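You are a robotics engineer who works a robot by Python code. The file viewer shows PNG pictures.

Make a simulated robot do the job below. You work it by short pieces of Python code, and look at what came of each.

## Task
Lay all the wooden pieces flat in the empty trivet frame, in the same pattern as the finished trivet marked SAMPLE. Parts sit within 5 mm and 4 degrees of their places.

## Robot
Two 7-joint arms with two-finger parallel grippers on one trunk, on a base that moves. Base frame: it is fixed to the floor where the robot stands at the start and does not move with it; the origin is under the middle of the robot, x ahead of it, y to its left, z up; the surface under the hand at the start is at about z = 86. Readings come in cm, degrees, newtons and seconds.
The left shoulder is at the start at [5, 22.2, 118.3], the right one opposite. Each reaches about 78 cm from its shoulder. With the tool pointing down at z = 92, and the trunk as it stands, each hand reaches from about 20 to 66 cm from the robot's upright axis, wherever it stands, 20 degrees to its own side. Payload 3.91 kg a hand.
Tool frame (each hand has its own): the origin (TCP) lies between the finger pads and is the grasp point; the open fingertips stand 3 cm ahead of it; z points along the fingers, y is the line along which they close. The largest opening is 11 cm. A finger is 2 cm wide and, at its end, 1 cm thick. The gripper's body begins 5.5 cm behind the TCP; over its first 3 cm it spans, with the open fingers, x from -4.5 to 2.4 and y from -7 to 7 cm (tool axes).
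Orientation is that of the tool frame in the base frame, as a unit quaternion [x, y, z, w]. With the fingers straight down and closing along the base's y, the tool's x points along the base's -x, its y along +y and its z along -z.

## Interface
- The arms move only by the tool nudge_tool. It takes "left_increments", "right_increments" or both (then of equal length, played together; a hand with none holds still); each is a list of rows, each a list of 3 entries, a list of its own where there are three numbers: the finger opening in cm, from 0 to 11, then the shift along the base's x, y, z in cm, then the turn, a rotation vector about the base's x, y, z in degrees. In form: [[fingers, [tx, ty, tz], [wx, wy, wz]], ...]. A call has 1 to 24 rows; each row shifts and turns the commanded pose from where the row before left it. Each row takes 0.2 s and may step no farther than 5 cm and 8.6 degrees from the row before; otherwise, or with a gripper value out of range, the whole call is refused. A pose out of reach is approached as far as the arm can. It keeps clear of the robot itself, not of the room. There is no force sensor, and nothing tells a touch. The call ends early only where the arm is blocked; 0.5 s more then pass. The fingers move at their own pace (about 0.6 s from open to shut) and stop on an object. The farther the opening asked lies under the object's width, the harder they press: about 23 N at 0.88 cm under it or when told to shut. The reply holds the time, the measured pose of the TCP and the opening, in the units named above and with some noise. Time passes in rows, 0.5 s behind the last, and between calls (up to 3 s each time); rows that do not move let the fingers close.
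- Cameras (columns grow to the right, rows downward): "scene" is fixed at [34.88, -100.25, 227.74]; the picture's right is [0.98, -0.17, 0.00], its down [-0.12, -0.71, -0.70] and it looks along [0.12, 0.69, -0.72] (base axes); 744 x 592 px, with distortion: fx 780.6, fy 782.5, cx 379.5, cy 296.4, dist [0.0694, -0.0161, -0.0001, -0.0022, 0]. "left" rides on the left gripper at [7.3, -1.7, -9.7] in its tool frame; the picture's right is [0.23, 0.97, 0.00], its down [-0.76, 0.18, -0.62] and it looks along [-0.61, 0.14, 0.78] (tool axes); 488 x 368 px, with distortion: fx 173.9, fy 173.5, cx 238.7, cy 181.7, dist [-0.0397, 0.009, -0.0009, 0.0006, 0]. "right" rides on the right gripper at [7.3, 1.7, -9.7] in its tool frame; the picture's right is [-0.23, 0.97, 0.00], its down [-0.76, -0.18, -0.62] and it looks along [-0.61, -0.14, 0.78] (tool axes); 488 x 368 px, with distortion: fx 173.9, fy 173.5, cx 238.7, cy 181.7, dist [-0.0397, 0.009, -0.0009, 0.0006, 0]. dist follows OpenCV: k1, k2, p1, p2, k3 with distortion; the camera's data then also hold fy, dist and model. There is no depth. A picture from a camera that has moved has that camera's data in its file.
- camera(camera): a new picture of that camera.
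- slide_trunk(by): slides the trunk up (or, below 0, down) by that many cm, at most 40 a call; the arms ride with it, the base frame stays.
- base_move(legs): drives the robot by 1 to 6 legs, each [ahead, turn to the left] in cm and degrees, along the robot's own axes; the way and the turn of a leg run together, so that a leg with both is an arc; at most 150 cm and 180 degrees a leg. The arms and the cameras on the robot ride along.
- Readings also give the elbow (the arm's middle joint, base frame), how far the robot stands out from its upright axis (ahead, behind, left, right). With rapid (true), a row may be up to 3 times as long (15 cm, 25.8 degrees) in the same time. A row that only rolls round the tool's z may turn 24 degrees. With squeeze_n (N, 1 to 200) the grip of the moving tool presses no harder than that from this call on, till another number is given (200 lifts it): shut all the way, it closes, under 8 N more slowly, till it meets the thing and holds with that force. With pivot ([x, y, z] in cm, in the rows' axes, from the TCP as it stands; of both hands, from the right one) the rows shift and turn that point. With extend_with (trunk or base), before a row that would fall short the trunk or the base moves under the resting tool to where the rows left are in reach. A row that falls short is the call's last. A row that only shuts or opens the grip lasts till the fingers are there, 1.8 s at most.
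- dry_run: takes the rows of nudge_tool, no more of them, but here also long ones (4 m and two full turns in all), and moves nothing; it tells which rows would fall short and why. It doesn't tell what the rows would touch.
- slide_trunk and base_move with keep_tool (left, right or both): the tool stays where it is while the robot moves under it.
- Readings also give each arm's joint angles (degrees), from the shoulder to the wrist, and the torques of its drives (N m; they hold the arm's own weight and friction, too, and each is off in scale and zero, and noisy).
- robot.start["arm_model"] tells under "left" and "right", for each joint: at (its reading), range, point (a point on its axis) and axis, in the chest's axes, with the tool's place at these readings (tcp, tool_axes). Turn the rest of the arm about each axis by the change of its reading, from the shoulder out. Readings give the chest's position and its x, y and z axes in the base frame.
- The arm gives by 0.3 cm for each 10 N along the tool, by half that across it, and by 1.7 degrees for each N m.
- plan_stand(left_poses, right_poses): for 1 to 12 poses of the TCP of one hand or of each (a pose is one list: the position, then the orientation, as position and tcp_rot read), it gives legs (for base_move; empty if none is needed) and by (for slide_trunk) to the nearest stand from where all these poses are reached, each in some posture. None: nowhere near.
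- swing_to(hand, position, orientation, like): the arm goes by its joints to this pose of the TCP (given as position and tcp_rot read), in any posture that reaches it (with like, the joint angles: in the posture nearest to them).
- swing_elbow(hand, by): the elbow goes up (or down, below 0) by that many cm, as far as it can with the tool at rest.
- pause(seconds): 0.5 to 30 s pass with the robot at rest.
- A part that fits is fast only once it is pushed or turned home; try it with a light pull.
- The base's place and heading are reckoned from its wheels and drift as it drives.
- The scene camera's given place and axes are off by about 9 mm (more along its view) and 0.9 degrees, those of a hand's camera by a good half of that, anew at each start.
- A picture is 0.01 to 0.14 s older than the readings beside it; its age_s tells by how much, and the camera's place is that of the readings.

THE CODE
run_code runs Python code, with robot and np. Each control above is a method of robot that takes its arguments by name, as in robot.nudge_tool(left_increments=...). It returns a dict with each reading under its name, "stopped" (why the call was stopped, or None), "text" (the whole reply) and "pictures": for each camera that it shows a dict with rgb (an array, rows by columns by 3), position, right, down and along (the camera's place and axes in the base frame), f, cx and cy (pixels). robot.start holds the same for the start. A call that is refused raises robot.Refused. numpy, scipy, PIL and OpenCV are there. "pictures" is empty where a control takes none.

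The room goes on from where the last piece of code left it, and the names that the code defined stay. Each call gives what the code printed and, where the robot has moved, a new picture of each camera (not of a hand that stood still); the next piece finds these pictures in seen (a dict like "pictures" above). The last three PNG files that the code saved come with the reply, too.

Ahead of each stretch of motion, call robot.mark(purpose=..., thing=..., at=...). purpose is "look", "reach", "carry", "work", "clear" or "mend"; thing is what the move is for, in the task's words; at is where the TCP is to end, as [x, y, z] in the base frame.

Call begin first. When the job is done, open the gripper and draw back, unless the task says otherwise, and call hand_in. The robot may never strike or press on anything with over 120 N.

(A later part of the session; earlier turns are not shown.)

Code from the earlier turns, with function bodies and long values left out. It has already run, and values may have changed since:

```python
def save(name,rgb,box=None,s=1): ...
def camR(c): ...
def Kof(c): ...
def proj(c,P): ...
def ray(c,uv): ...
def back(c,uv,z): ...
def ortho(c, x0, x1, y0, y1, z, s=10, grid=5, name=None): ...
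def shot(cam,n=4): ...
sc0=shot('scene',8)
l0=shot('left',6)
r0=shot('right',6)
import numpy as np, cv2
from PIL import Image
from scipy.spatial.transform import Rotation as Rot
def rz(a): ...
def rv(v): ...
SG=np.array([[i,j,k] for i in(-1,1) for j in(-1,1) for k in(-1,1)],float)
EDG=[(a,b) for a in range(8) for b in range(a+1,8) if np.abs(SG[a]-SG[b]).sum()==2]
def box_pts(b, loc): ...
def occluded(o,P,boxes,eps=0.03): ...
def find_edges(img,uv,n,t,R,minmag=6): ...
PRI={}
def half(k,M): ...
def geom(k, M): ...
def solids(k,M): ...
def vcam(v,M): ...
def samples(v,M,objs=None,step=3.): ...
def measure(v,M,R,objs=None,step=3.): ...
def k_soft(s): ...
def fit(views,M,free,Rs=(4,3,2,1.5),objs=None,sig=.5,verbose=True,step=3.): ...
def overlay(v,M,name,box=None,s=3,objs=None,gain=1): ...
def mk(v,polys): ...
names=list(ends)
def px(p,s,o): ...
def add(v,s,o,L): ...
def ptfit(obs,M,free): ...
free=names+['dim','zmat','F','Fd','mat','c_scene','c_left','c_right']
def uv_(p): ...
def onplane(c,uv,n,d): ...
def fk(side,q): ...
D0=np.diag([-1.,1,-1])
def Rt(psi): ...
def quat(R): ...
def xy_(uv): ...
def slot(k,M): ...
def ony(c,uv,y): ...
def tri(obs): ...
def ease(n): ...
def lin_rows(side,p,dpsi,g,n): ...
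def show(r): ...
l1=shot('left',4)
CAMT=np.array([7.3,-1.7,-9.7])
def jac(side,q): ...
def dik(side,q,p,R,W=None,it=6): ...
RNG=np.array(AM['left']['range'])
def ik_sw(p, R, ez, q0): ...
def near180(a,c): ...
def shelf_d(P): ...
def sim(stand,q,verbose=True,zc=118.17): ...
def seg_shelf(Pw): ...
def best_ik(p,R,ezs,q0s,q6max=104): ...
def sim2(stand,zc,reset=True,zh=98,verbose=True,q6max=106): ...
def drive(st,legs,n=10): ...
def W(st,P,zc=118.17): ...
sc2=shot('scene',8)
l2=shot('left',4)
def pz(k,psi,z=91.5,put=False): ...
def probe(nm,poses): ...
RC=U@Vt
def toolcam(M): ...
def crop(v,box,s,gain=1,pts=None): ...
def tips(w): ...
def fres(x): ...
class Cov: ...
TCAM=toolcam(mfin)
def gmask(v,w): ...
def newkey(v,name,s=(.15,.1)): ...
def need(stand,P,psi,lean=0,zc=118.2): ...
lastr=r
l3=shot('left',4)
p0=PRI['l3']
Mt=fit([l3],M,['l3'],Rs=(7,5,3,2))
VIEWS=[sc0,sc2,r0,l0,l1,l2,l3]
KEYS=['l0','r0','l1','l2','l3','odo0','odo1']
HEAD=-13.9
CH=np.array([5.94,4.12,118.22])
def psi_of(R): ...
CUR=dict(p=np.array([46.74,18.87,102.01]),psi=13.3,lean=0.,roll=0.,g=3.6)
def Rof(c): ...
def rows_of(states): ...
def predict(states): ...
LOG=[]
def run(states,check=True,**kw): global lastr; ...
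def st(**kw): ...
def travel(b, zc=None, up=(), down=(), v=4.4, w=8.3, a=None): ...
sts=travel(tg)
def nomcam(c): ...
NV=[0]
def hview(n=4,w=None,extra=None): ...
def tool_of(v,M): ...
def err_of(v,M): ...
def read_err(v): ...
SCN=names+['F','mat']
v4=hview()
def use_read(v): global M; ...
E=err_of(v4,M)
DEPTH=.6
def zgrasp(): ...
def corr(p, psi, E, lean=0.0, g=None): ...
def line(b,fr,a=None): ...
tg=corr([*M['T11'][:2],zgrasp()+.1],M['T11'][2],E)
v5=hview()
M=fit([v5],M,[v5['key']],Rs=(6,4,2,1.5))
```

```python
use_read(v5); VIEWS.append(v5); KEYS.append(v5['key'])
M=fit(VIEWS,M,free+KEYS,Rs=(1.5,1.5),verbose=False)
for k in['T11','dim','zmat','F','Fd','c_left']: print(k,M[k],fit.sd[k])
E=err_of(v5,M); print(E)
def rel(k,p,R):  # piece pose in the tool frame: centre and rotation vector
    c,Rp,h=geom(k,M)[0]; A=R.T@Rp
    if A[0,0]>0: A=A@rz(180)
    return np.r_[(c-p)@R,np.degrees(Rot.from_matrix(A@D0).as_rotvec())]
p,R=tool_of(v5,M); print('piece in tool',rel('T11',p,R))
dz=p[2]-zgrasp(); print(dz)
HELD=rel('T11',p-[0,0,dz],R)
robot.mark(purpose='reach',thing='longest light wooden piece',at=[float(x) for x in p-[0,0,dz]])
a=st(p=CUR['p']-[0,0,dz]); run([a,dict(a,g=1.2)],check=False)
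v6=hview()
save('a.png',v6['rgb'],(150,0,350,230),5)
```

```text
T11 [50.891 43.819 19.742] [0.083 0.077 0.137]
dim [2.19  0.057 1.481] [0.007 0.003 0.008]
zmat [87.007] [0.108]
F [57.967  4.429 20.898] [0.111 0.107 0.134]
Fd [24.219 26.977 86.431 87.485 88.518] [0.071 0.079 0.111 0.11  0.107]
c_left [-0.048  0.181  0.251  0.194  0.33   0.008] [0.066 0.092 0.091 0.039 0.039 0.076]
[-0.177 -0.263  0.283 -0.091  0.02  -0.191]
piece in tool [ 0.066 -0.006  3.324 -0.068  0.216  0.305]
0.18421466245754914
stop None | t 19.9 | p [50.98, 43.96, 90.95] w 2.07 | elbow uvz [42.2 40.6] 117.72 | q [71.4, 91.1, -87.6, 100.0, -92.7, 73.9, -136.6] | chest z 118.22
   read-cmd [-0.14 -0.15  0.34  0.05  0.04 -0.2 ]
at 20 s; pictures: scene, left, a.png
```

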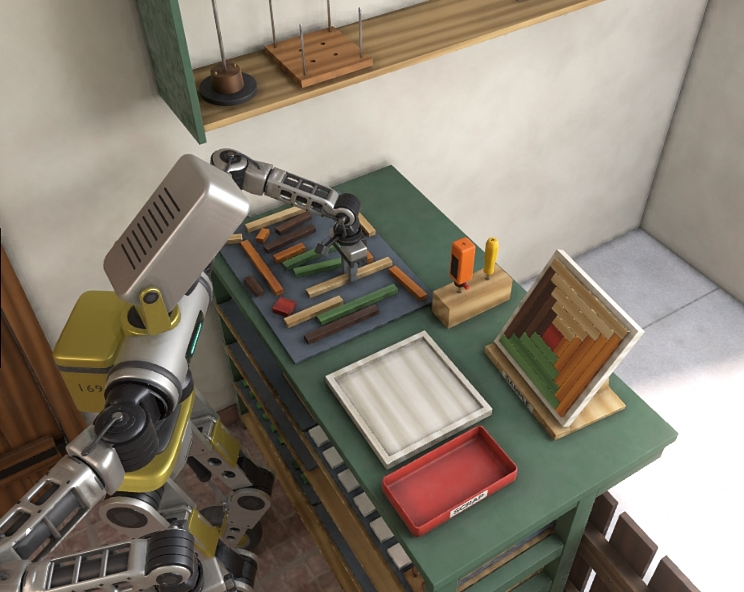

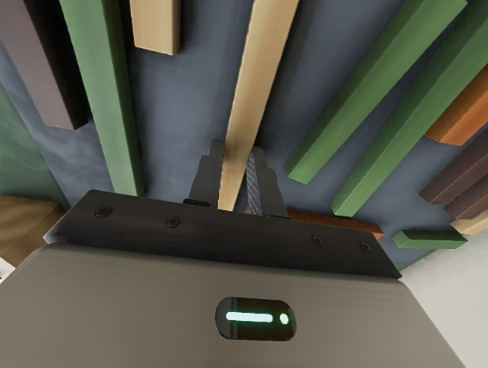

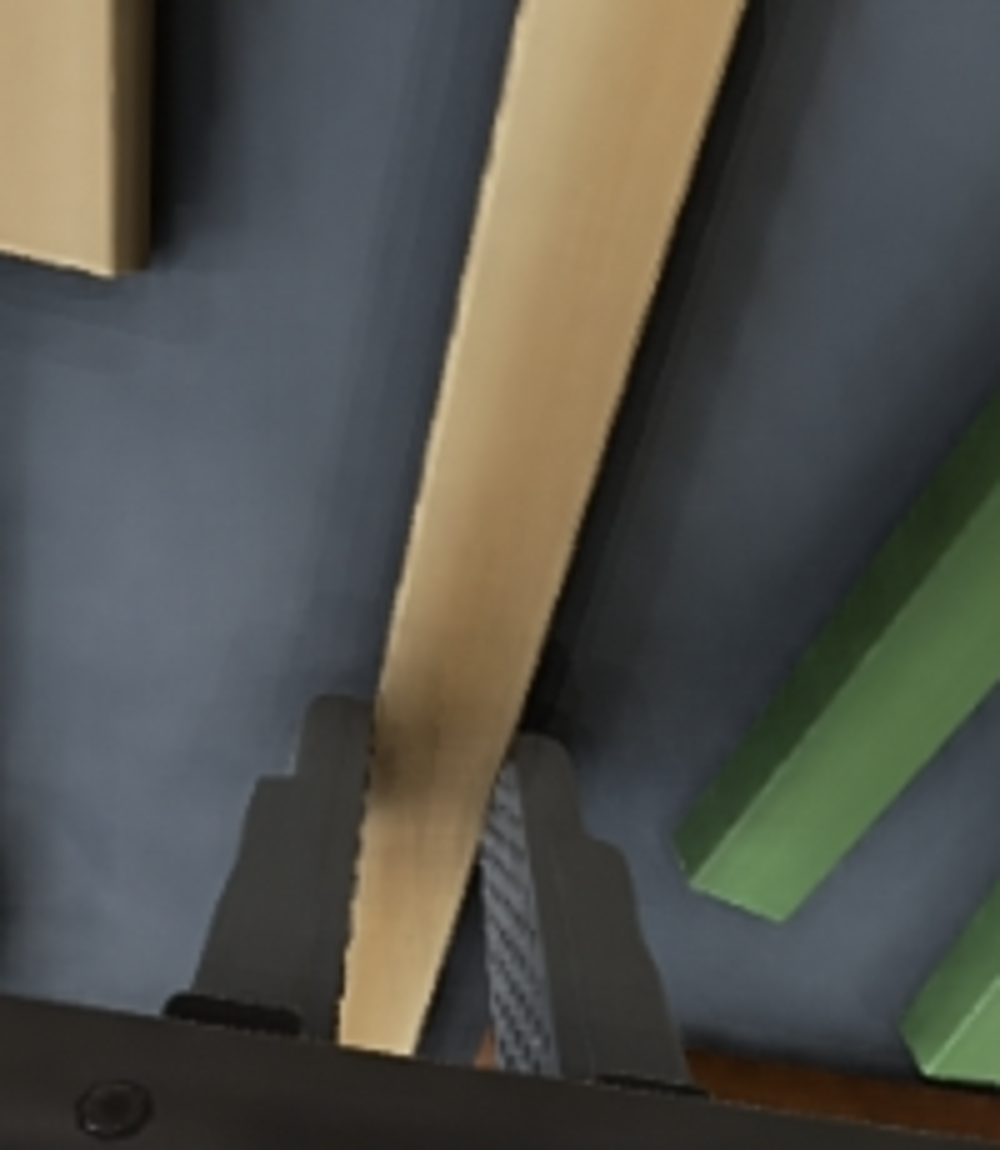

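```python
_geom0=geom
def geom(k,M):
    if k.endswith('@H'):
        v=M[k]; return [(v[:3].copy(),rv(v[3:])@D0,half(k[:-2],M))]
    return _geom0(k,M)
def tview(v,k):
    t=dict(v); t.update(position=CAMT.copy(),right=RC[0],down=RC[1],along=RC[2],objs=[k+'@H'],key=None,extra=[]); return t
def fit_held(v,k,h0,sd=(.1,.1,.1,.5,1.,1.),Rs=(3,2,1.5)):
    m=dict(M); m[k+'@H']=np.array(h0,float); PRI[k+'@H']=(np.array(h0,float),np.array(sd))
    m=fit([tview(v,k)],m,[k+'@H'],Rs=Rs,verbose=False,step=2.); return m[k+'@H']
def grasp_rel(v,k):
    # pose of piece k (still lying on the mat) in the tool frame, from a view at the grasp
    global M
    M=fit([v],M,[v['key']],Rs=(6,4,2,1.5),objs=[o for o in v['objs'] if o!=k],verbose=False)
    m=dict(M); PRI[k]=(M[k].copy(),np.array([.1,.1,1.])); m=fit([v],m,[k],Rs=(4,2,1.5),objs=[k],verbose=False); PRI.pop(k)
    p,R=tool_of(v,M); c,Rp,h=geom(k,m)[0]; A=R.T@Rp
    if k[0]=='R':
        A=min([A@rz(90*i) for i in range(4)],key=lambda B:B[0,0])
    elif A[0,0]>0: A=A@rz(180)
    return np.r_[(c-p)@R,np.degrees(Rot.from_matrix(A@D0).as_rotvec())]
H0=grasp_rel(v6,'T11'); Hf0=fit_held(v6,'T11',H0); E=err_of(v6,M); print(H0,Hf0,E)
def tool_for(c,yaw,H,pitch=0.):
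    # true tool pose that puts the held piece (pose H in the tool) with its centre at c, long axis at yaw
    Rp=rz(yaw)@rv([0,pitch,0]); R=Rp@(rv(H[3:])@D0).T; return np.array(c)-R@H[:3],R
def corrR(p,R,E,near,g=None):
    R=rv(E[3:]).T@R; a=psi_of(R)
    for i in range(3):
        d=np.degrees(Rot.from_matrix(Rt(a).T@R).as_rotvec()); a-=d[2]
    a=near+(a-near+180)%360-180
    return dict(p=np.array(p,float)-E[:3],psi=a,roll=d[0],lean=d[1],g=CUR['g'] if g is None else g)
def Fw(a,b,z,M_=None):
    F=(M_ or M)['F']; return np.r_[F[:2]+rz(F[2])[:2,:2]@[a,b],z]
zc=M['Fd'][3]+M['dim'][2]/2
c=Fw(5*M['dim'][0]-.4,0,zc+3.3); yaw=M['F'][2]+90
tg=corrR(*tool_for(c,yaw,H0),E,yaw); print(tg)
sts=travel(tg,zc=95.5,up=(.6,1.6)); print(len(sts))
SCN.remove('T11')
robot.mark(purpose='carry',thing='longest light wooden piece',at=[float(x) for x in tool_for(Fw(5*M['dim'][0],0,zc+.3),yaw,H0)[0]])
run(sts)
v7=hview()
H1=fit_held(v7,'T11',H0); print(H1,H1-Hf0)
```

```text
[ 0.044 -0.005  3.145 -0.078  0.284  0.218] [ 0.041 -0.039  2.944 -0.901  0.726  0.175] [-0.209 -0.248  0.287 -0.077 -0.047 -0.172]
{'p': array([68.012,  8.463, 94.383]), 'psi': np.float64(111.28804009063043), 'roll': np.float64(0.061822720129383626), 'lean': np.float64(-0.3728018869237856), 'g': 1.2}
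14
pred {'q': array([ 82.,  22., -82.,  51., -99.,  89., -26.]), 'margin': array([88., 45., 60., 43., 65., 25., 35.]), 'shelf': np.float64(11.2)}
stop None | t 23.3 | p [68.09, 8.55, 94.5] w 2.07 | elbow uvz [52.4  8.4] 115.05 | q [83.4, 21.7, -86.5, 50.8, -95.5, 87.1, -25.7] | chest z 118.32
   read-cmd [ 0.08  0.09  0.12 -0.21 -0.05 -0.1 ]
[ 0.044 -0.032  3.191 -0.914  0.435  0.15 ] [ 0.003  0.007  0.246 -0.013 -0.291 -0.025]
at 23 s; pictures: scene, left
```

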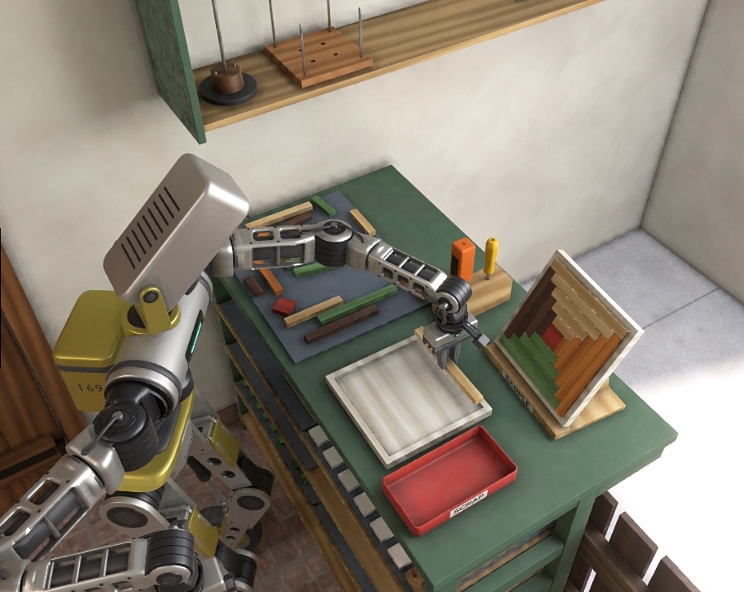

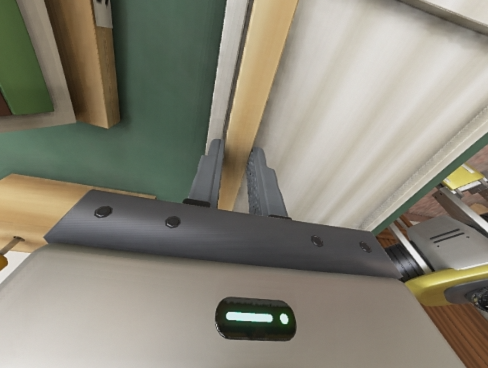

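```python
_fe0=find_edges; GAM=[1.]
def find_edges(img,uv,n,t,R,minmag=6):
    off,mag,ok=_fe0(img,uv,n,t,R,minmag)
    if GAM[0]==1: return off,mag,ok
    s=np.arange(-2,2.01,.25); c=uv+off[:,None]*n; prof=0
    for k in(-1,0,1):
        p=c[:,None,:]+s[None,:,None]*n[:,None,:]+k*t[:,None,:]
        prof=prof+(np.clip(cv2.remap(img,p[...,0].astype(np.float32),p[...,1].astype(np.float32),cv2.INTER_CUBIC,borderMode=cv2.BORDER_REPLICATE),0,None)/255)**GAM[0]/3
    g=np.linalg.norm(prof[:,4:]-prof[:,:-4],axis=2); ss=s[2:-2]
    i=g[:,2:-2].argmax(1)+2; r=np.arange(len(uv)); a,b,c=g[r,i-1],g[r,i],g[r,i+1]
    return off+ss[i]+.25*np.clip(.5*(a-c)/np.minimum(a-2*b+c,-1e-9),-1,1),mag,ok
for g in(1,1.5,2.2,3):
    GAM[0]=g; m=fit(VIEWS,M,free+KEYS,Rs=(1.5,1.5))
    Ms=M; M=m; print(g,m['dim'],m['zmat'],m['Fd'],m['c_left'],'\n',fit_held(v6,'T11',H0),fit_held(v7,'T11',H0)); M=Ms
```

```text
R 1.5 n 10358 med 0.142
R 1.5 n 10357 med 0.142
1 [2.19  0.057 1.481] [87.006] [24.219 26.977 86.43  87.484 88.517] [-0.047  0.182  0.252  0.194  0.33   0.008] 
 [ 0.041 -0.039  2.945 -0.9    0.726  0.177] [ 0.044 -0.031  3.189 -0.916  0.436  0.143]
R 1.5 n 10358 med 0.145
R 1.5 n 10332 med 0.145
1.5 [2.19  0.078 1.487] [87.003] [24.232 26.942 86.436 87.461 88.518] [-0.044  0.177  0.247  0.195  0.331  0.009] 
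 [ 0.04  -0.041  2.959 -0.907  0.76   0.177] [ 0.045 -0.033  3.159 -0.926  0.667  0.11 ]
R 1.5 n 10358 med 0.154
R 1.5 n 10321 med 0.154
2.2 [2.19  0.102 1.492] [87.] [24.255 26.907 86.437 87.431 88.518] [-0.045  0.17   0.243  0.196  0.33   0.011] 
 [ 0.043 -0.044  2.974 -0.625  1.214  0.08 ] [ 0.044 -0.039  3.114 -0.822  0.794  0.105]
R 1.5 n 10358 med 0.164
R 1.5 n 10294 med 0.163
3 [2.189 0.123 1.496] [86.995] [24.276 26.879 86.434 87.397 88.515] [-0.043  0.173  0.241  0.196  0.331  0.012] 
 [ 0.044 -0.012  3.146 -0.079  0.289  0.243] [ 0.044 -0.045  3.078 -0.533  0.877  0.103]
at 23 s; pictures: none, as the robot has not moved
```

```python
GAM[0]=1.5
M=fit(VIEWS,M,free+KEYS,Rs=(1.5,),verbose=False)
Image.fromarray(np.hstack([crop(v6,(200,120,290,215),7,1.3),crop(v7,(200,120,290,215),7,1.3)])).save('a.png')
def set_held(v,k,H,M_):
    p,R=tool_of(v,M_); v['extra']=[(p+R@H[:3],R@rv(H[3:])@D0,half(k,M_)+[.3,.2,.2])]
set_held(v7,'T11',H0,M)
M=fit([v7],M,[v7['key']],Rs=(7,5,3,2,1.5)); print('true-cmd',err_of(v7,M),'camread-cmd',read_err(v7),fit.sd)
overlay(v7,M,'b.png',(0,0,488,260),3,gain=1.0)
s7=shot('scene',6); save('c.png',s7['rgb'],(400,300,510,430),8)
```

```text
R 7 n 359 med 1.762
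R 5 n 316 med 0.515
R 3 n 324 med 0.268
R 2 n 365 med 0.276
R 1.5 n 363 med 0.288
true-cmd [-0.156 -0.001  0.289 -0.204 -0.154  0.012] camread-cmd [-0.05  -0.038  0.062 -0.268 -0.028 -0.045] {'v4': array([0.084, 0.112, 0.105, 0.039, 0.061, 0.038])}
at 23 s; pictures: a.png, b.png, c.png
```

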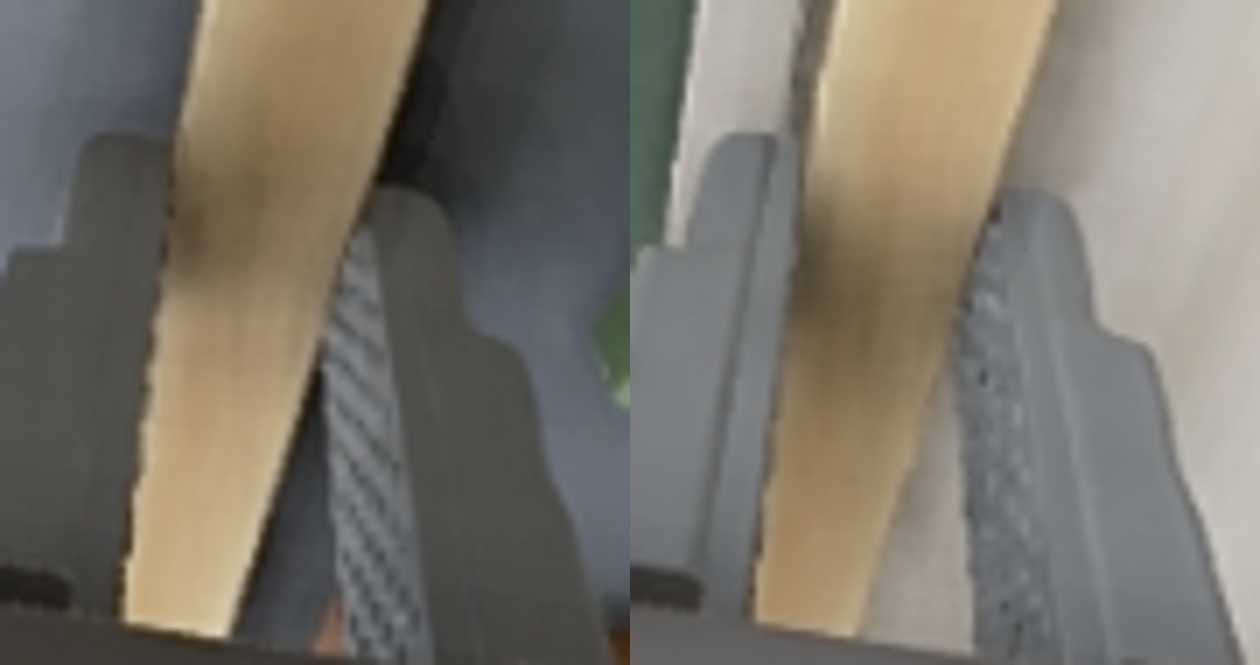

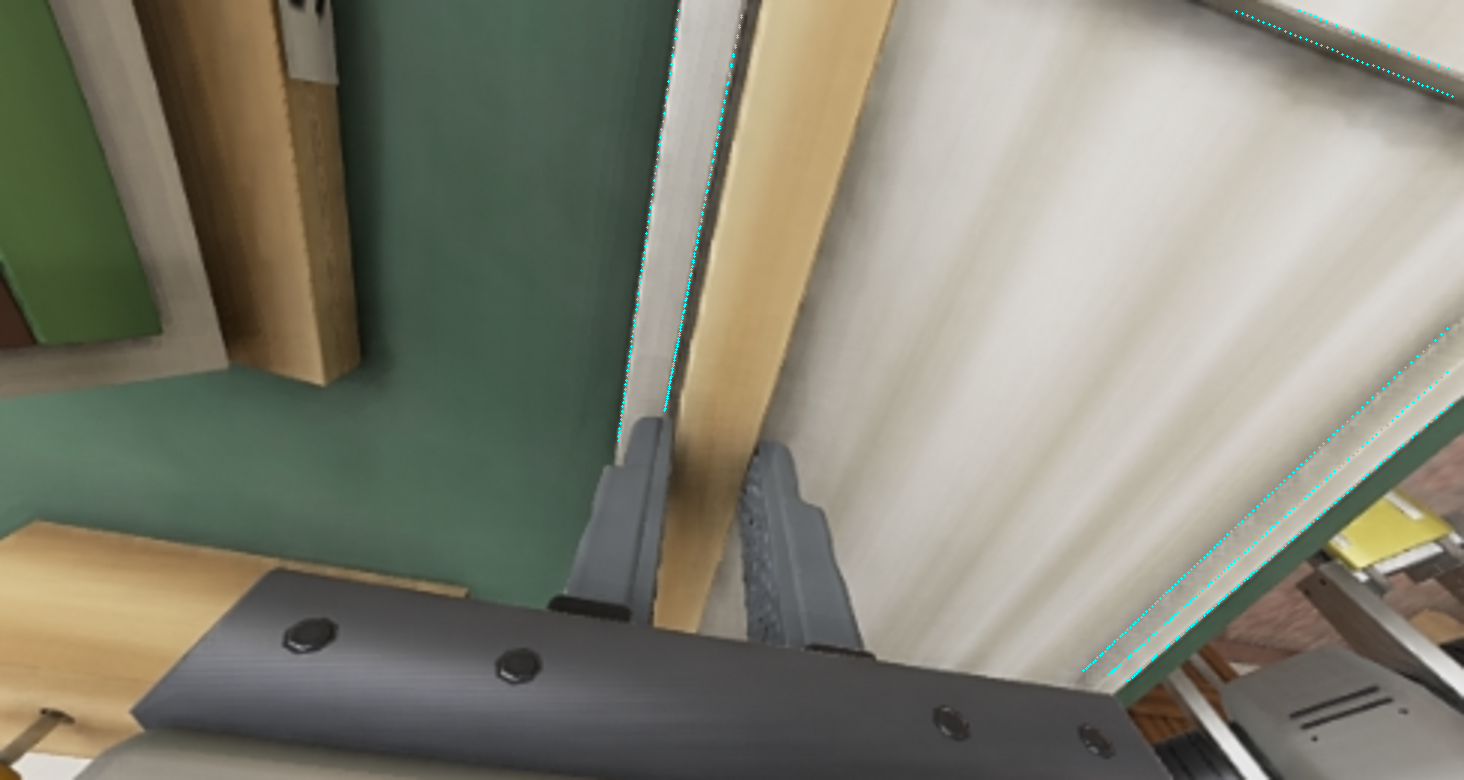

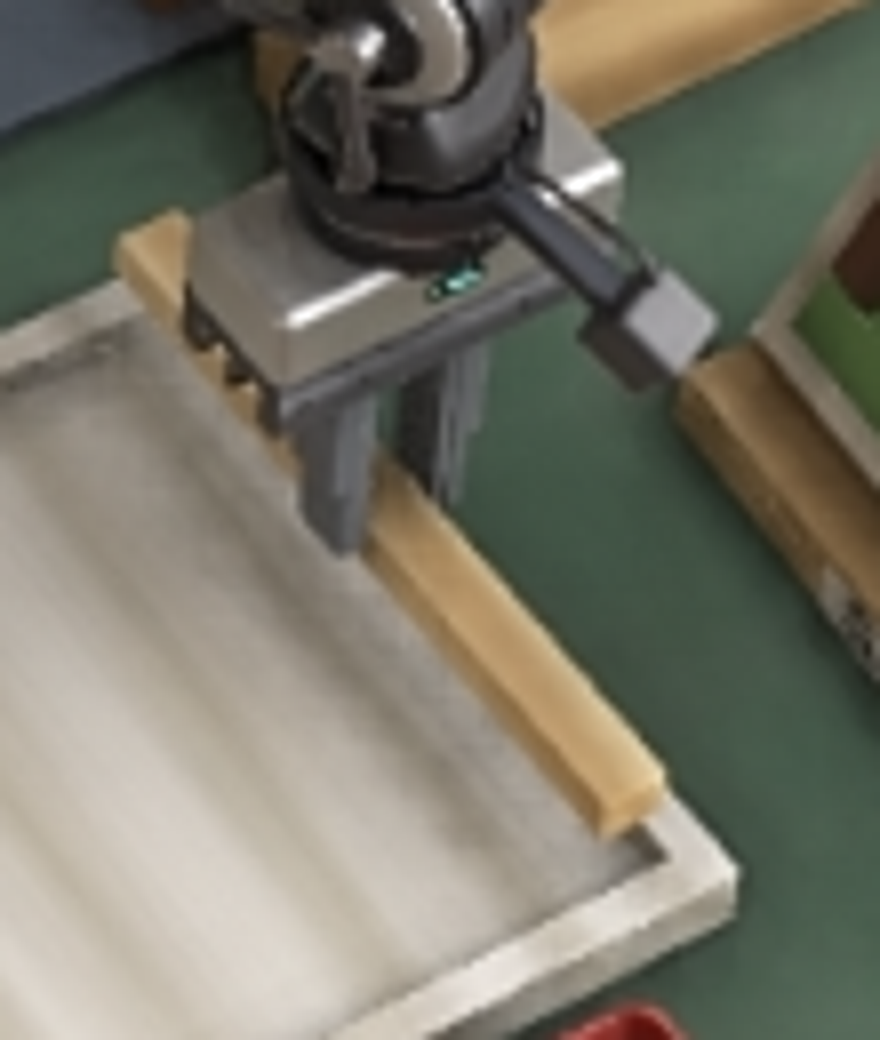

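```python
use_read(v7); Ma=dict(M); Ma[v7['key']]=np.zeros(6); set_held(v7,'T11',H0,Ma)
Mb=fit([v7],Ma,[v7['key']],Rs=(3,2,1.5)); print(err_of(v7,Mb))
def ov2(v,ms,box,s,name,gain=1):
    ims=[crop(v,box,s,gain)]
    for m in ms:
        ims.append(crop(v,box,s,gain,np.vstack([a['uv'] for a in samples(v,m,step=6)])))
    Image.fromarray(np.hstack(ims)).save(name)
ov2(v7,[Ma,Mb],(388,0,488,60),5,'a.png'); ov2(v7,[Ma,Mb],(358,90,488,240),3.8,'b.png'); ov2(v7,[Ma,Mb],(195,0,275,150),6,'c.png')
```

```text
R 3 n 362 med 0.261
R 2 n 363 med 0.28
R 1.5 n 364 med 0.291
[-0.147  0.005  0.26  -0.26  -0.095  0.016]
at 23 s; pictures: a.png, b.png, c.png
```

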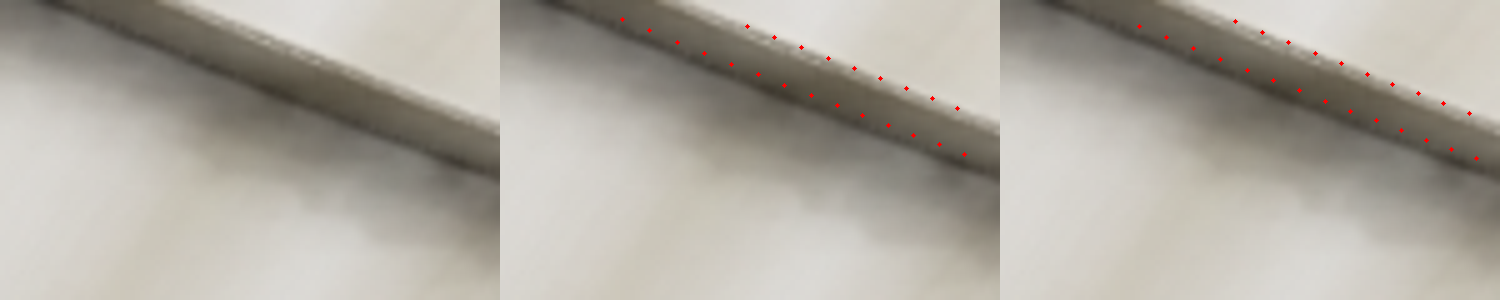

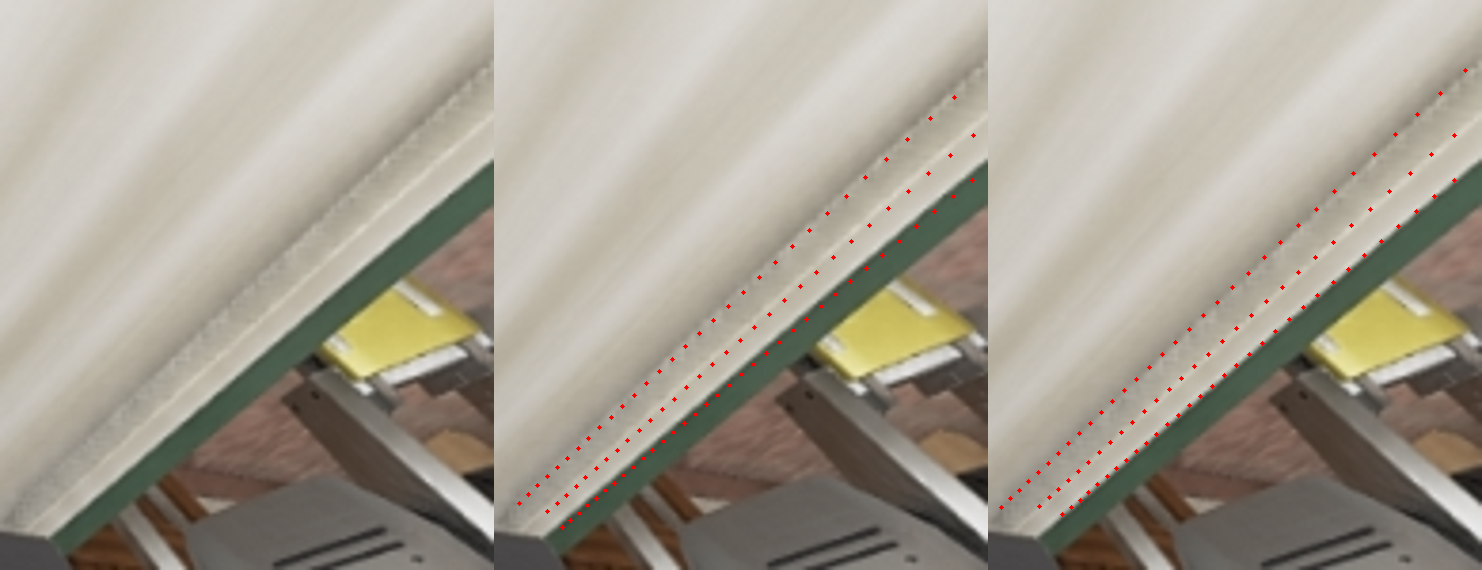

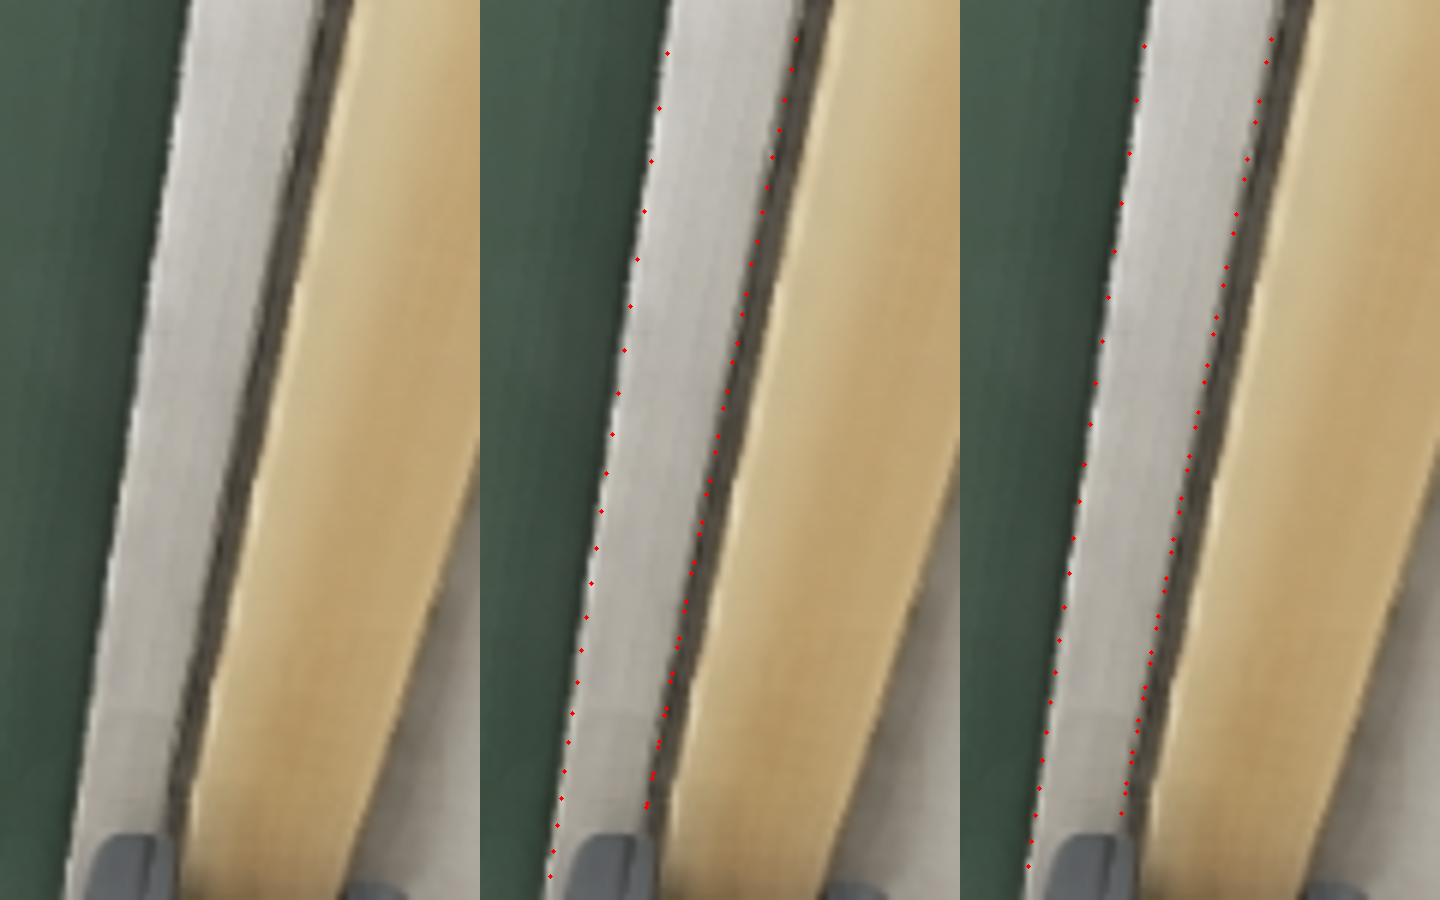

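```python
M['bev']=np.array([.06,.1]); PRI['bev']=(np.array([.06,.1]),np.array([.04,.05]))
EAX=[int(np.argmax(np.abs(SG[a]-SG[b]))) for a,b in EDG]
def bev_dir(k,bi,b,loc,eid,o):
    # unit shift (box frame) of the apparent edge per unit of rounding radius
    n=len(loc); ax=np.array(EAX)[eid]; N=np.sign(loc); N[np.arange(n),ax]=0; cr=np.zeros(n,bool)
    if k=='mat': return N*0,cr
    if k=='F' and bi==1:
        top=(ax!=2)&(loc[:,2]>0); N[:,:2]*=-1; N[~top]=0
    d=(o-box_pts(b,loc))@b[1]; d[np.arange(n),ax]=0; d/=np.linalg.norm(d,axis=1,keepdims=True)
    vis=((N*d)>0).sum(1); cr=vis==2
    m=N-(N*d).sum(1,keepdims=True)*d; m[cr]=N[cr]; m/=np.linalg.norm(m,axis=1,keepdims=True)+1e-9
    return np.where(np.abs(N).sum(1,keepdims=True)>0,m-N,0),cr
def spts(s,m):
    b=geom(s['k'],m)[s['bi']]; return box_pts(b,s['loc'])+m['bev'][int(s['k']=='F')]*s['bd']@b[1].T
_samples0=samples
def samples(v,M,objs=None,step=3.):
    ss=_samples0(v,M,objs,step); c=vcam(v,M)
    for s in ss:
        s['bd'],s['cr']=bev_dir(s['k'],s['bi'],geom(s['k'],M)[s['bi']],s['loc'],s['eid'],c['position']); s['uv']=proj(c,spts(s,M))
    return ss
def measure(v,M,R,objs=None,step=3.):
    ss=samples(v,M,objs,step)
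    if not ss: return []
    alluv=np.vstack([s['uv'] for s in ss]); allt=np.vstack([s['t'] for s in ss]); out=[]
    for s in ss:
        d=alluv[None]-s['uv'][:,None]; dn=np.abs((d*s['n'][:,None]).sum(2)); dt=np.abs((d*s['t'][:,None]).sum(2))
        near=((dn>.6)&(dn<2.3)&(dt<2.1)&(np.abs(s['t']@allt.T)>.9)).any(1)
        off,mag,ok=find_edges(v['f32'],s['uv'],s['n'],s['t'],R)
        if '@F' not in s['k']: ok&=~near
        if ok.any():
            w=np.clip(mag/25,0.25,1)*(.5 if s['k']=='mat' else 1)*np.where(s['loc'][:,2]==-1,.6,1)*np.where(s['cr'],.6,1)
            out.append(dict(k=s['k'],bi=s['bi'],loc=s['loc'][ok],n=s['n'][ok],m=(s['uv']+off[:,None]*s['n'])[ok],w=w[ok],eid=s['eid'][ok],bd=s['bd'][ok]))
    return out
def fit(views,M,free,Rs=(4,3,2,1.5),objs=None,sig=.5,verbose=True,step=3.):
    M=dict(M); idx=np.cumsum([0]+[len(M[k]) for k in free]); xi=np.concatenate([M[k] for k in free]).astype(float)
    def unpack(x):
        m=dict(M)
        for i,k in enumerate(free): m[k]=x[idx[i]:idx[i+1]]
        return m
    for R in Rs:
        ms=[measure(v,M,R,objs,step) for v in views]
        x0=np.concatenate([M[k] for k in free]).astype(float)
        def vres(v,mm,m):
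            if not mm: return np.zeros(0)
            return ((proj(vcam(v,m),np.vstack([spts(s,m) for s in mm]))-np.vstack([s['m'] for s in mm]))*np.vstack([s['n'] for s in mm])).sum(1)
        Wt=np.concatenate([s['w'] for mm in ms for s in mm]+[np.zeros(0)])
        def pri(m,x): return np.concatenate([(m[k]-PRI[k][0])/PRI[k][1] for k in free if k in PRI]+[(x-xi)/3.])
        x=x0.copy()
        deps=[set(['dim','bev','zmat','Fd','c_'+v['cam'],v.get('key'),v.get('odo')]+[s['k'] for s in mm]) for v,mm in zip(views,ms)]
        for it in range(3):
            m=unpack(x); rs=[vres(v,mm,m) for v,mm in zip(views,ms)]; r=np.concatenate(rs); p=pri(m,x)
            o=np.cumsum([0]+[len(a) for a in rs]); J=np.zeros((len(r),len(x))); Jp=np.zeros((len(p),len(x)))
            for i,k in enumerate(free):
                for j in range(idx[i],idx[i+1]):
                    x2=x.copy(); x2[j]+=1e-3; m2=unpack(x2); Jp[:,j]=(pri(m2,x2)-p)/1e-3
                    for vi,(v,mm) in enumerate(zip(views,ms)):
                        if k in deps[vi]: J[o[vi]:o[vi+1],j]=(vres(v,mm,m2)-rs[vi])/1e-3
            dx=np.zeros(len(x))
            for ii in range(5):
                w=Wt/sig/np.sqrt(1+((r+J@dx)/(R*.35))**2)
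                A=np.vstack([J*w[:,None],Jp]); Hs=A.T@A; dx=-np.linalg.solve(Hs,A.T@np.r_[r*w,p])
            x=x+dx
            if np.abs(dx).max()<.02: break
        M=unpack(x); fit.med=np.median(np.abs(r+J@dx)) if len(r) else 9; fit.n=len(r)
        if verbose: print('R',R,'n',len(r),'med',round(fit.med,3))
    sd=np.sqrt(np.diag(np.linalg.inv(Hs))); fit.sd={k:sd[idx[i]:idx[i+1]] for i,k in enumerate(free)}
    return M
M[v7['key']]=np.zeros(6); set_held(v7,'T11',H0,M)
for g in(1,1.5,2.2):
    GAM[0]=g; m=fit(VIEWS+[v7],M,free+KEYS+['bev',v7['key']],Rs=(2.5,2,1.5))
    print(g,m['dim'],m['bev'],m['zmat'],m['F'],m['Fd'],m['c_left'],'\n',err_of(v7,m),m[v7['key']]); globals()['Mg%d'%(g*10)]=m
ov2(v7,[Mg10,Mg22],(388,0,488,60),5,'a.png'); ov2(v7,[Mg10,Mg22],(358,90,488,240),3.8,'b.png')
```

```text
R 2.5 n 10570 med 0.139
R 2 n 10559 med 0.135
R 1.5 n 10565 med 0.132
1 [2.194 0.025 1.537] [0.066 0.12 ] [86.893] [58.016  4.399 20.907] [24.231 27.074 86.3   87.408 88.459] [0.004 0.208 0.226 0.189 0.345 0.021] 
 [-0.071 -0.033  0.229 -0.222 -0.179  0.029] [ 0.048 -0.071 -0.152  0.032  0.126 -0.12 ]
R 2.5 n 10570 med 0.141
R 2 n 10591 med 0.138
R 1.5 n 10575 med 0.134
1.5 [2.195 0.053 1.534] [0.051 0.127] [86.895] [58.02   4.407 20.907] [24.235 27.036 86.3   87.397 88.463] [-0.003  0.206  0.219  0.19   0.343  0.023] 
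 [-0.073 -0.038  0.227 -0.202 -0.177  0.019] [ 0.03  -0.085 -0.151  0.039  0.119 -0.12 ]
R 2.5 n 10570 med 0.153
R 2 n 10617 med 0.149
R 1.5 n 10612 med 0.147
2.2 [2.194 0.084 1.531] [0.035 0.133] [86.902] [58.028  4.425 20.918] [24.242 26.992 86.306 87.388 88.472] [-0.017  0.197  0.214  0.194  0.339  0.023] 
 [-0.07  -0.043  0.231 -0.166 -0.175 -0.012] [-0.001 -0.119 -0.138  0.047  0.111 -0.127]
at 23 s; pictures: a.png, b.png
```

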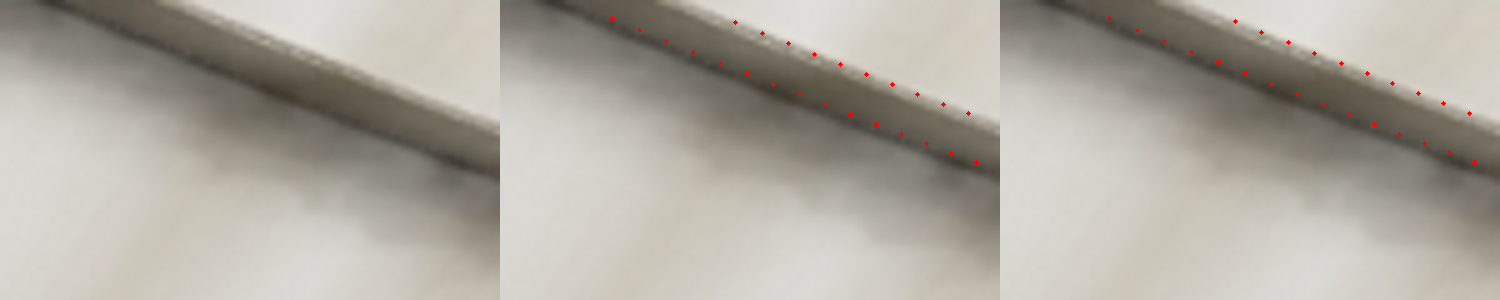

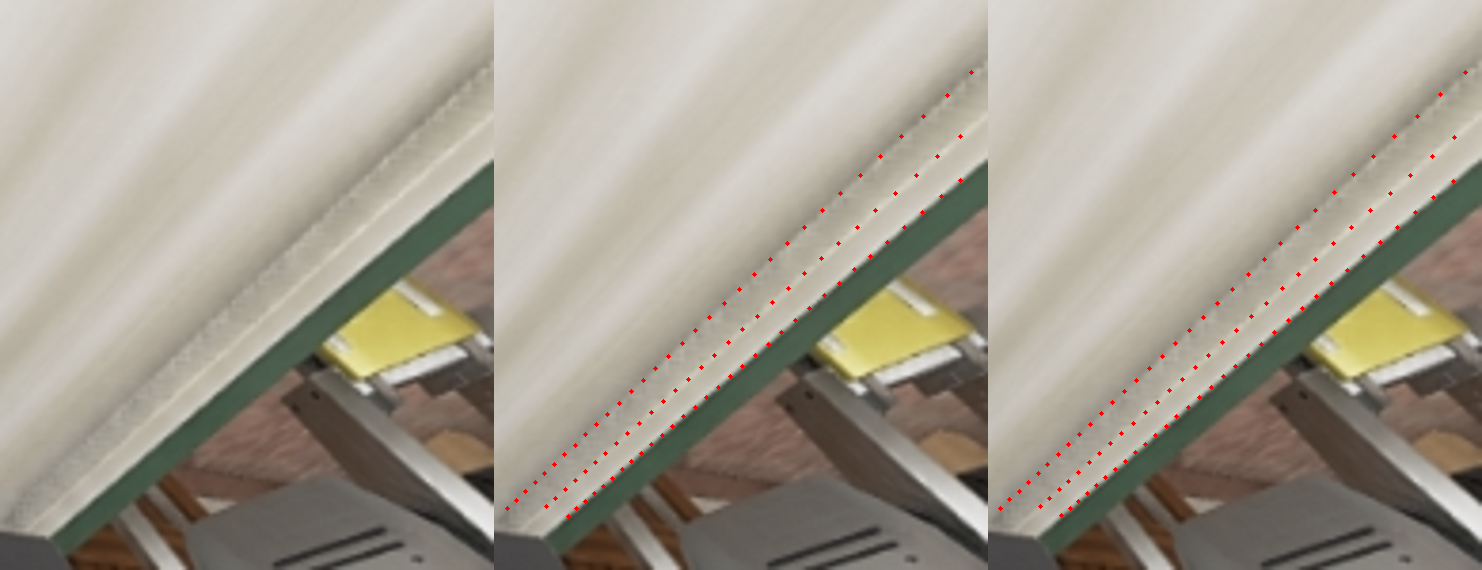

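```python
GAM[0]=1.5; M=Mg15; VIEWS.append(v7); KEYS.append(v7['key'])
H0=grasp_rel(v6,'T11'); print('H0',H0,'fit v7',fit_held(v7,'T11',H0))
_geom1=geom
def geom(k,M):
    if k.endswith('@W'):
        v=M[k]; return [(v[:3].copy(),rz(v[5])@rv([v[3],v[4],0]),half(k[:-2],M))]
    return _geom1(k,M)
def held_w(v,H,M_=None):
    p,R=tool_of(v,M_ or M); Rp=R@rv(H[3:])@D0; a=np.degrees(np.arctan2(Rp[1,0],Rp[0,0])); t=np.degrees(Rot.from_matrix(rz(a).T@Rp).as_rotvec())
    return np.r_[p+R@H[:3],t[0],t[1],a]
def inF(w,M_=None):
    F=(M_ or M)['F']; return np.r_[(w[:2]-F[:2])@rz(F[2])[:2,:2],w[2:-1],w[-1]-F[2]]
def robot_boxes(p,R,q,w):
    B=[(p+R@[-1,0,-9],R,np.array([4.2,6.8,4.])),(p+R@[0,0,-17],R,np.array([5,5,7.5])),(p+R@[6,-1,-11.5],R,np.array([4,2.6,3.6]))]
    for s in(-1,1): B.append((p+R@[0,s*(w/2+.85),-1.3],R,np.array([1.35,1.1,4.6])))
    P=fk('left',q)[2]@rz(HEAD).T+CH
    for a,b in((P[1],P[3]),(P[3],P[5])):
        d=b-a; L=np.linalg.norm(d); x=d/L; y=np.cross([0,0,1],x); y/=np.linalg.norm(y); B.append(((a+b)/2,np.c_[x,y,np.cross(x,y)],np.array([L/2+5.5,5.8,5.8])))
    return B
def sview(n=6,hv=None):
    s=shot('scene',n); s['odo']='odo0'; s['mask']=np.ones(s['rgb'].shape[:2],bool); s['objs']=list(SCN); prep_s(s,hv); return s
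def prep_s(s,hv=None):
    p,R=tool_of(hv,M) if hv is not None else (np.array(lastr['left_position']),Rof(CUR))
    s['extra']=robot_boxes(p,R,lastr['left_joint angles'],lastr['left_width'])
s7['odo']='odo0'; s7['mask']=np.ones(s7['rgb'].shape[:2],bool); s7['objs']=SCN+['T11@W']; prep_s(s7,v7)
def scene_held(s,k,w0,sd=(.3,.3,.05,.3,.5,.5)):
    m=dict(M); m[k+'@W']=w0.copy(); PRI[k+'@W']=(w0.copy(),np.array(sd)); s['objs']=SCN+[k+'@W']
    return fit([s],m,[k+'@W','F'],Rs=(2,1.5,1.2),objs=[k+'@W','F'],verbose=False,step=1.5)
w0=held_w(v7,H0); m=scene_held(s7,'T11',w0); print(inF(w0),inF(m['T11@W'],m),m['F']-M['F'],fit.sd)
overlay(s7,m,'a.png',(390,300,510,440),8)
```

```text
H0 [ 0.025 -0.008  3.182 -0.056  0.258  0.211] fit v7 [ 0.026 -0.045  3.19  -0.064  0.253  0.172]
[10.717  0.195 91.427 -0.098  0.137 90.19 ] [10.731  0.034 91.425 -0.047  0.081 90.187] [0.001 0.001 0.01 ] {'T11@W': array([0.047, 0.09 , 0.05 , 0.296, 0.446, 0.321]), 'F': array([0.01 , 0.009, 0.055])}
at 23 s; pictures: a.png
```

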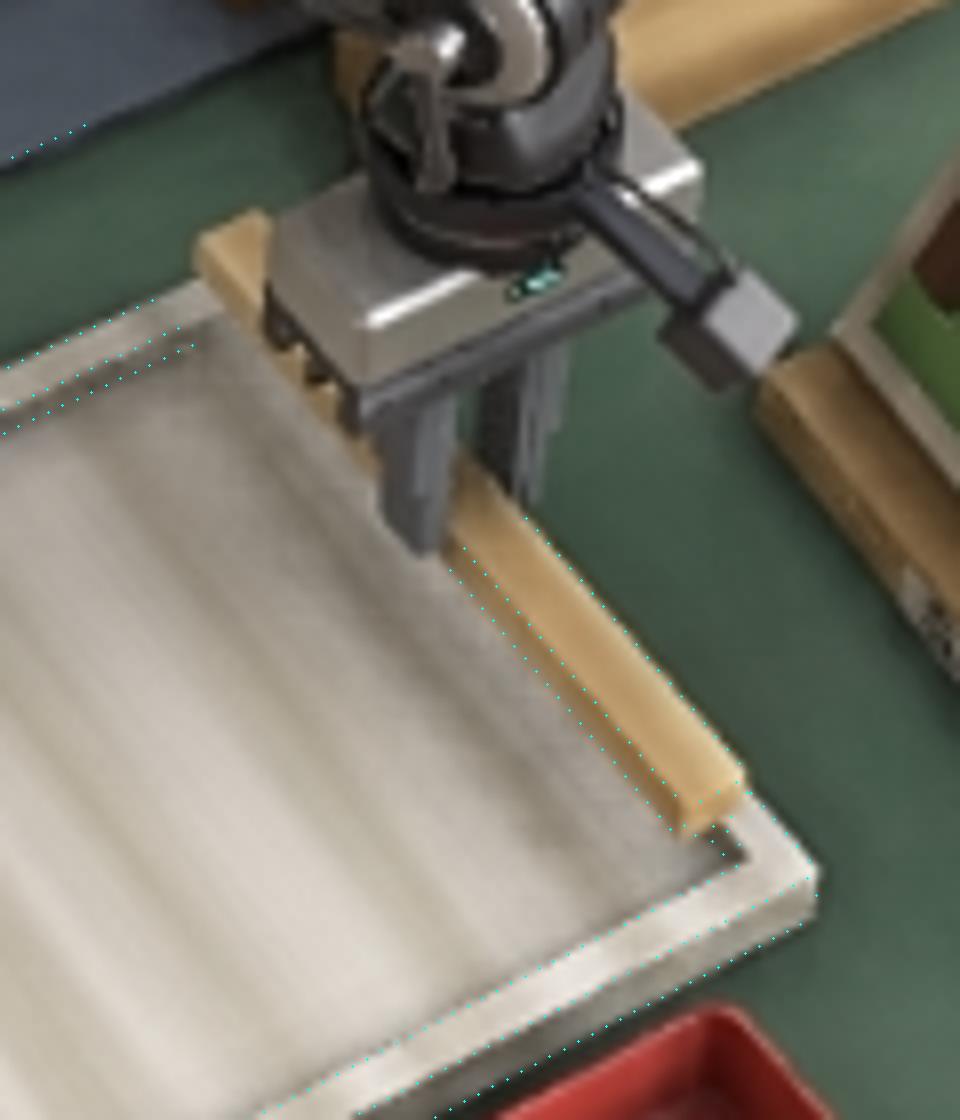

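```python
E=err_of(v7,M); p_=M['dim'][0]; hh=M['dim'][2]; ZR=M['Fd'][4]; ZF=M['Fd'][3]; yaw=M['F'][2]+90
tg=corrR(*tool_for(Fw(5*p_-.3,.38,ZR+.08+hh/2),yaw,H0,pitch=-2.3),E,yaw)
run(line(tg,[.45,.8,1]))
def place_view(k,H,n=4):
    global M
    v=hview(n); use_read(v); M[v['key']]=np.zeros(6); set_held(v,k,H,M)
    M=fit([v],M,[v['key']],Rs=(3,2,1.5),verbose=False); set_held(v,k,H,M)
    print('true-cmd',err_of(v,M),'med',round(fit.med,2),fit.n); return v
v8=place_view('T11',H0); print('held',fit_held(v8,'T11',H0))
s8=sview(6,v8); w0=held_w(v8,H0); m=scene_held(s8,'T11',w0); print(inF(w0),inF(m['T11@W'],m),m['F']-M['F'])
overlay(s8,m,'a.png',(400,320,510,440),9); overlay(v8,M,'b.png',(100,0,488,260),3)
```

```text
pred {'q': array([ 82.,  19., -88.,  47., -96.,  87., -27.]), 'margin': array([ 87.,  42.,  59.,  45.,  68.,  28., 145.]), 'shelf': np.float64(27.7)}
stop None | t 24.2 | p [67.88, 8.27, 92.34] w 2.07 | elbow uvz [51.8  7.3] 114.34 | q [81.9, 19.5, -88.0, 47.8, -96.6, 86.6, -26.7] | chest z 118.32
   read-cmd [-0.08 -0.23  0.08 -0.06 -0.55 -0.4 ]
true-cmd [-0.05  -0.211  0.251 -0.146 -0.297 -0.331] med 0.21 263
held [ 0.026 -0.03   3.187 -0.06   0.252  0.178]
[10.641  0.21  89.334 -0.133 -2.31  89.655] [10.638  0.092 89.332 -0.096 -2.374 89.589] [0.002 0.001 0.014]
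at 24 s; pictures: scene, left, a.png, b.png
```

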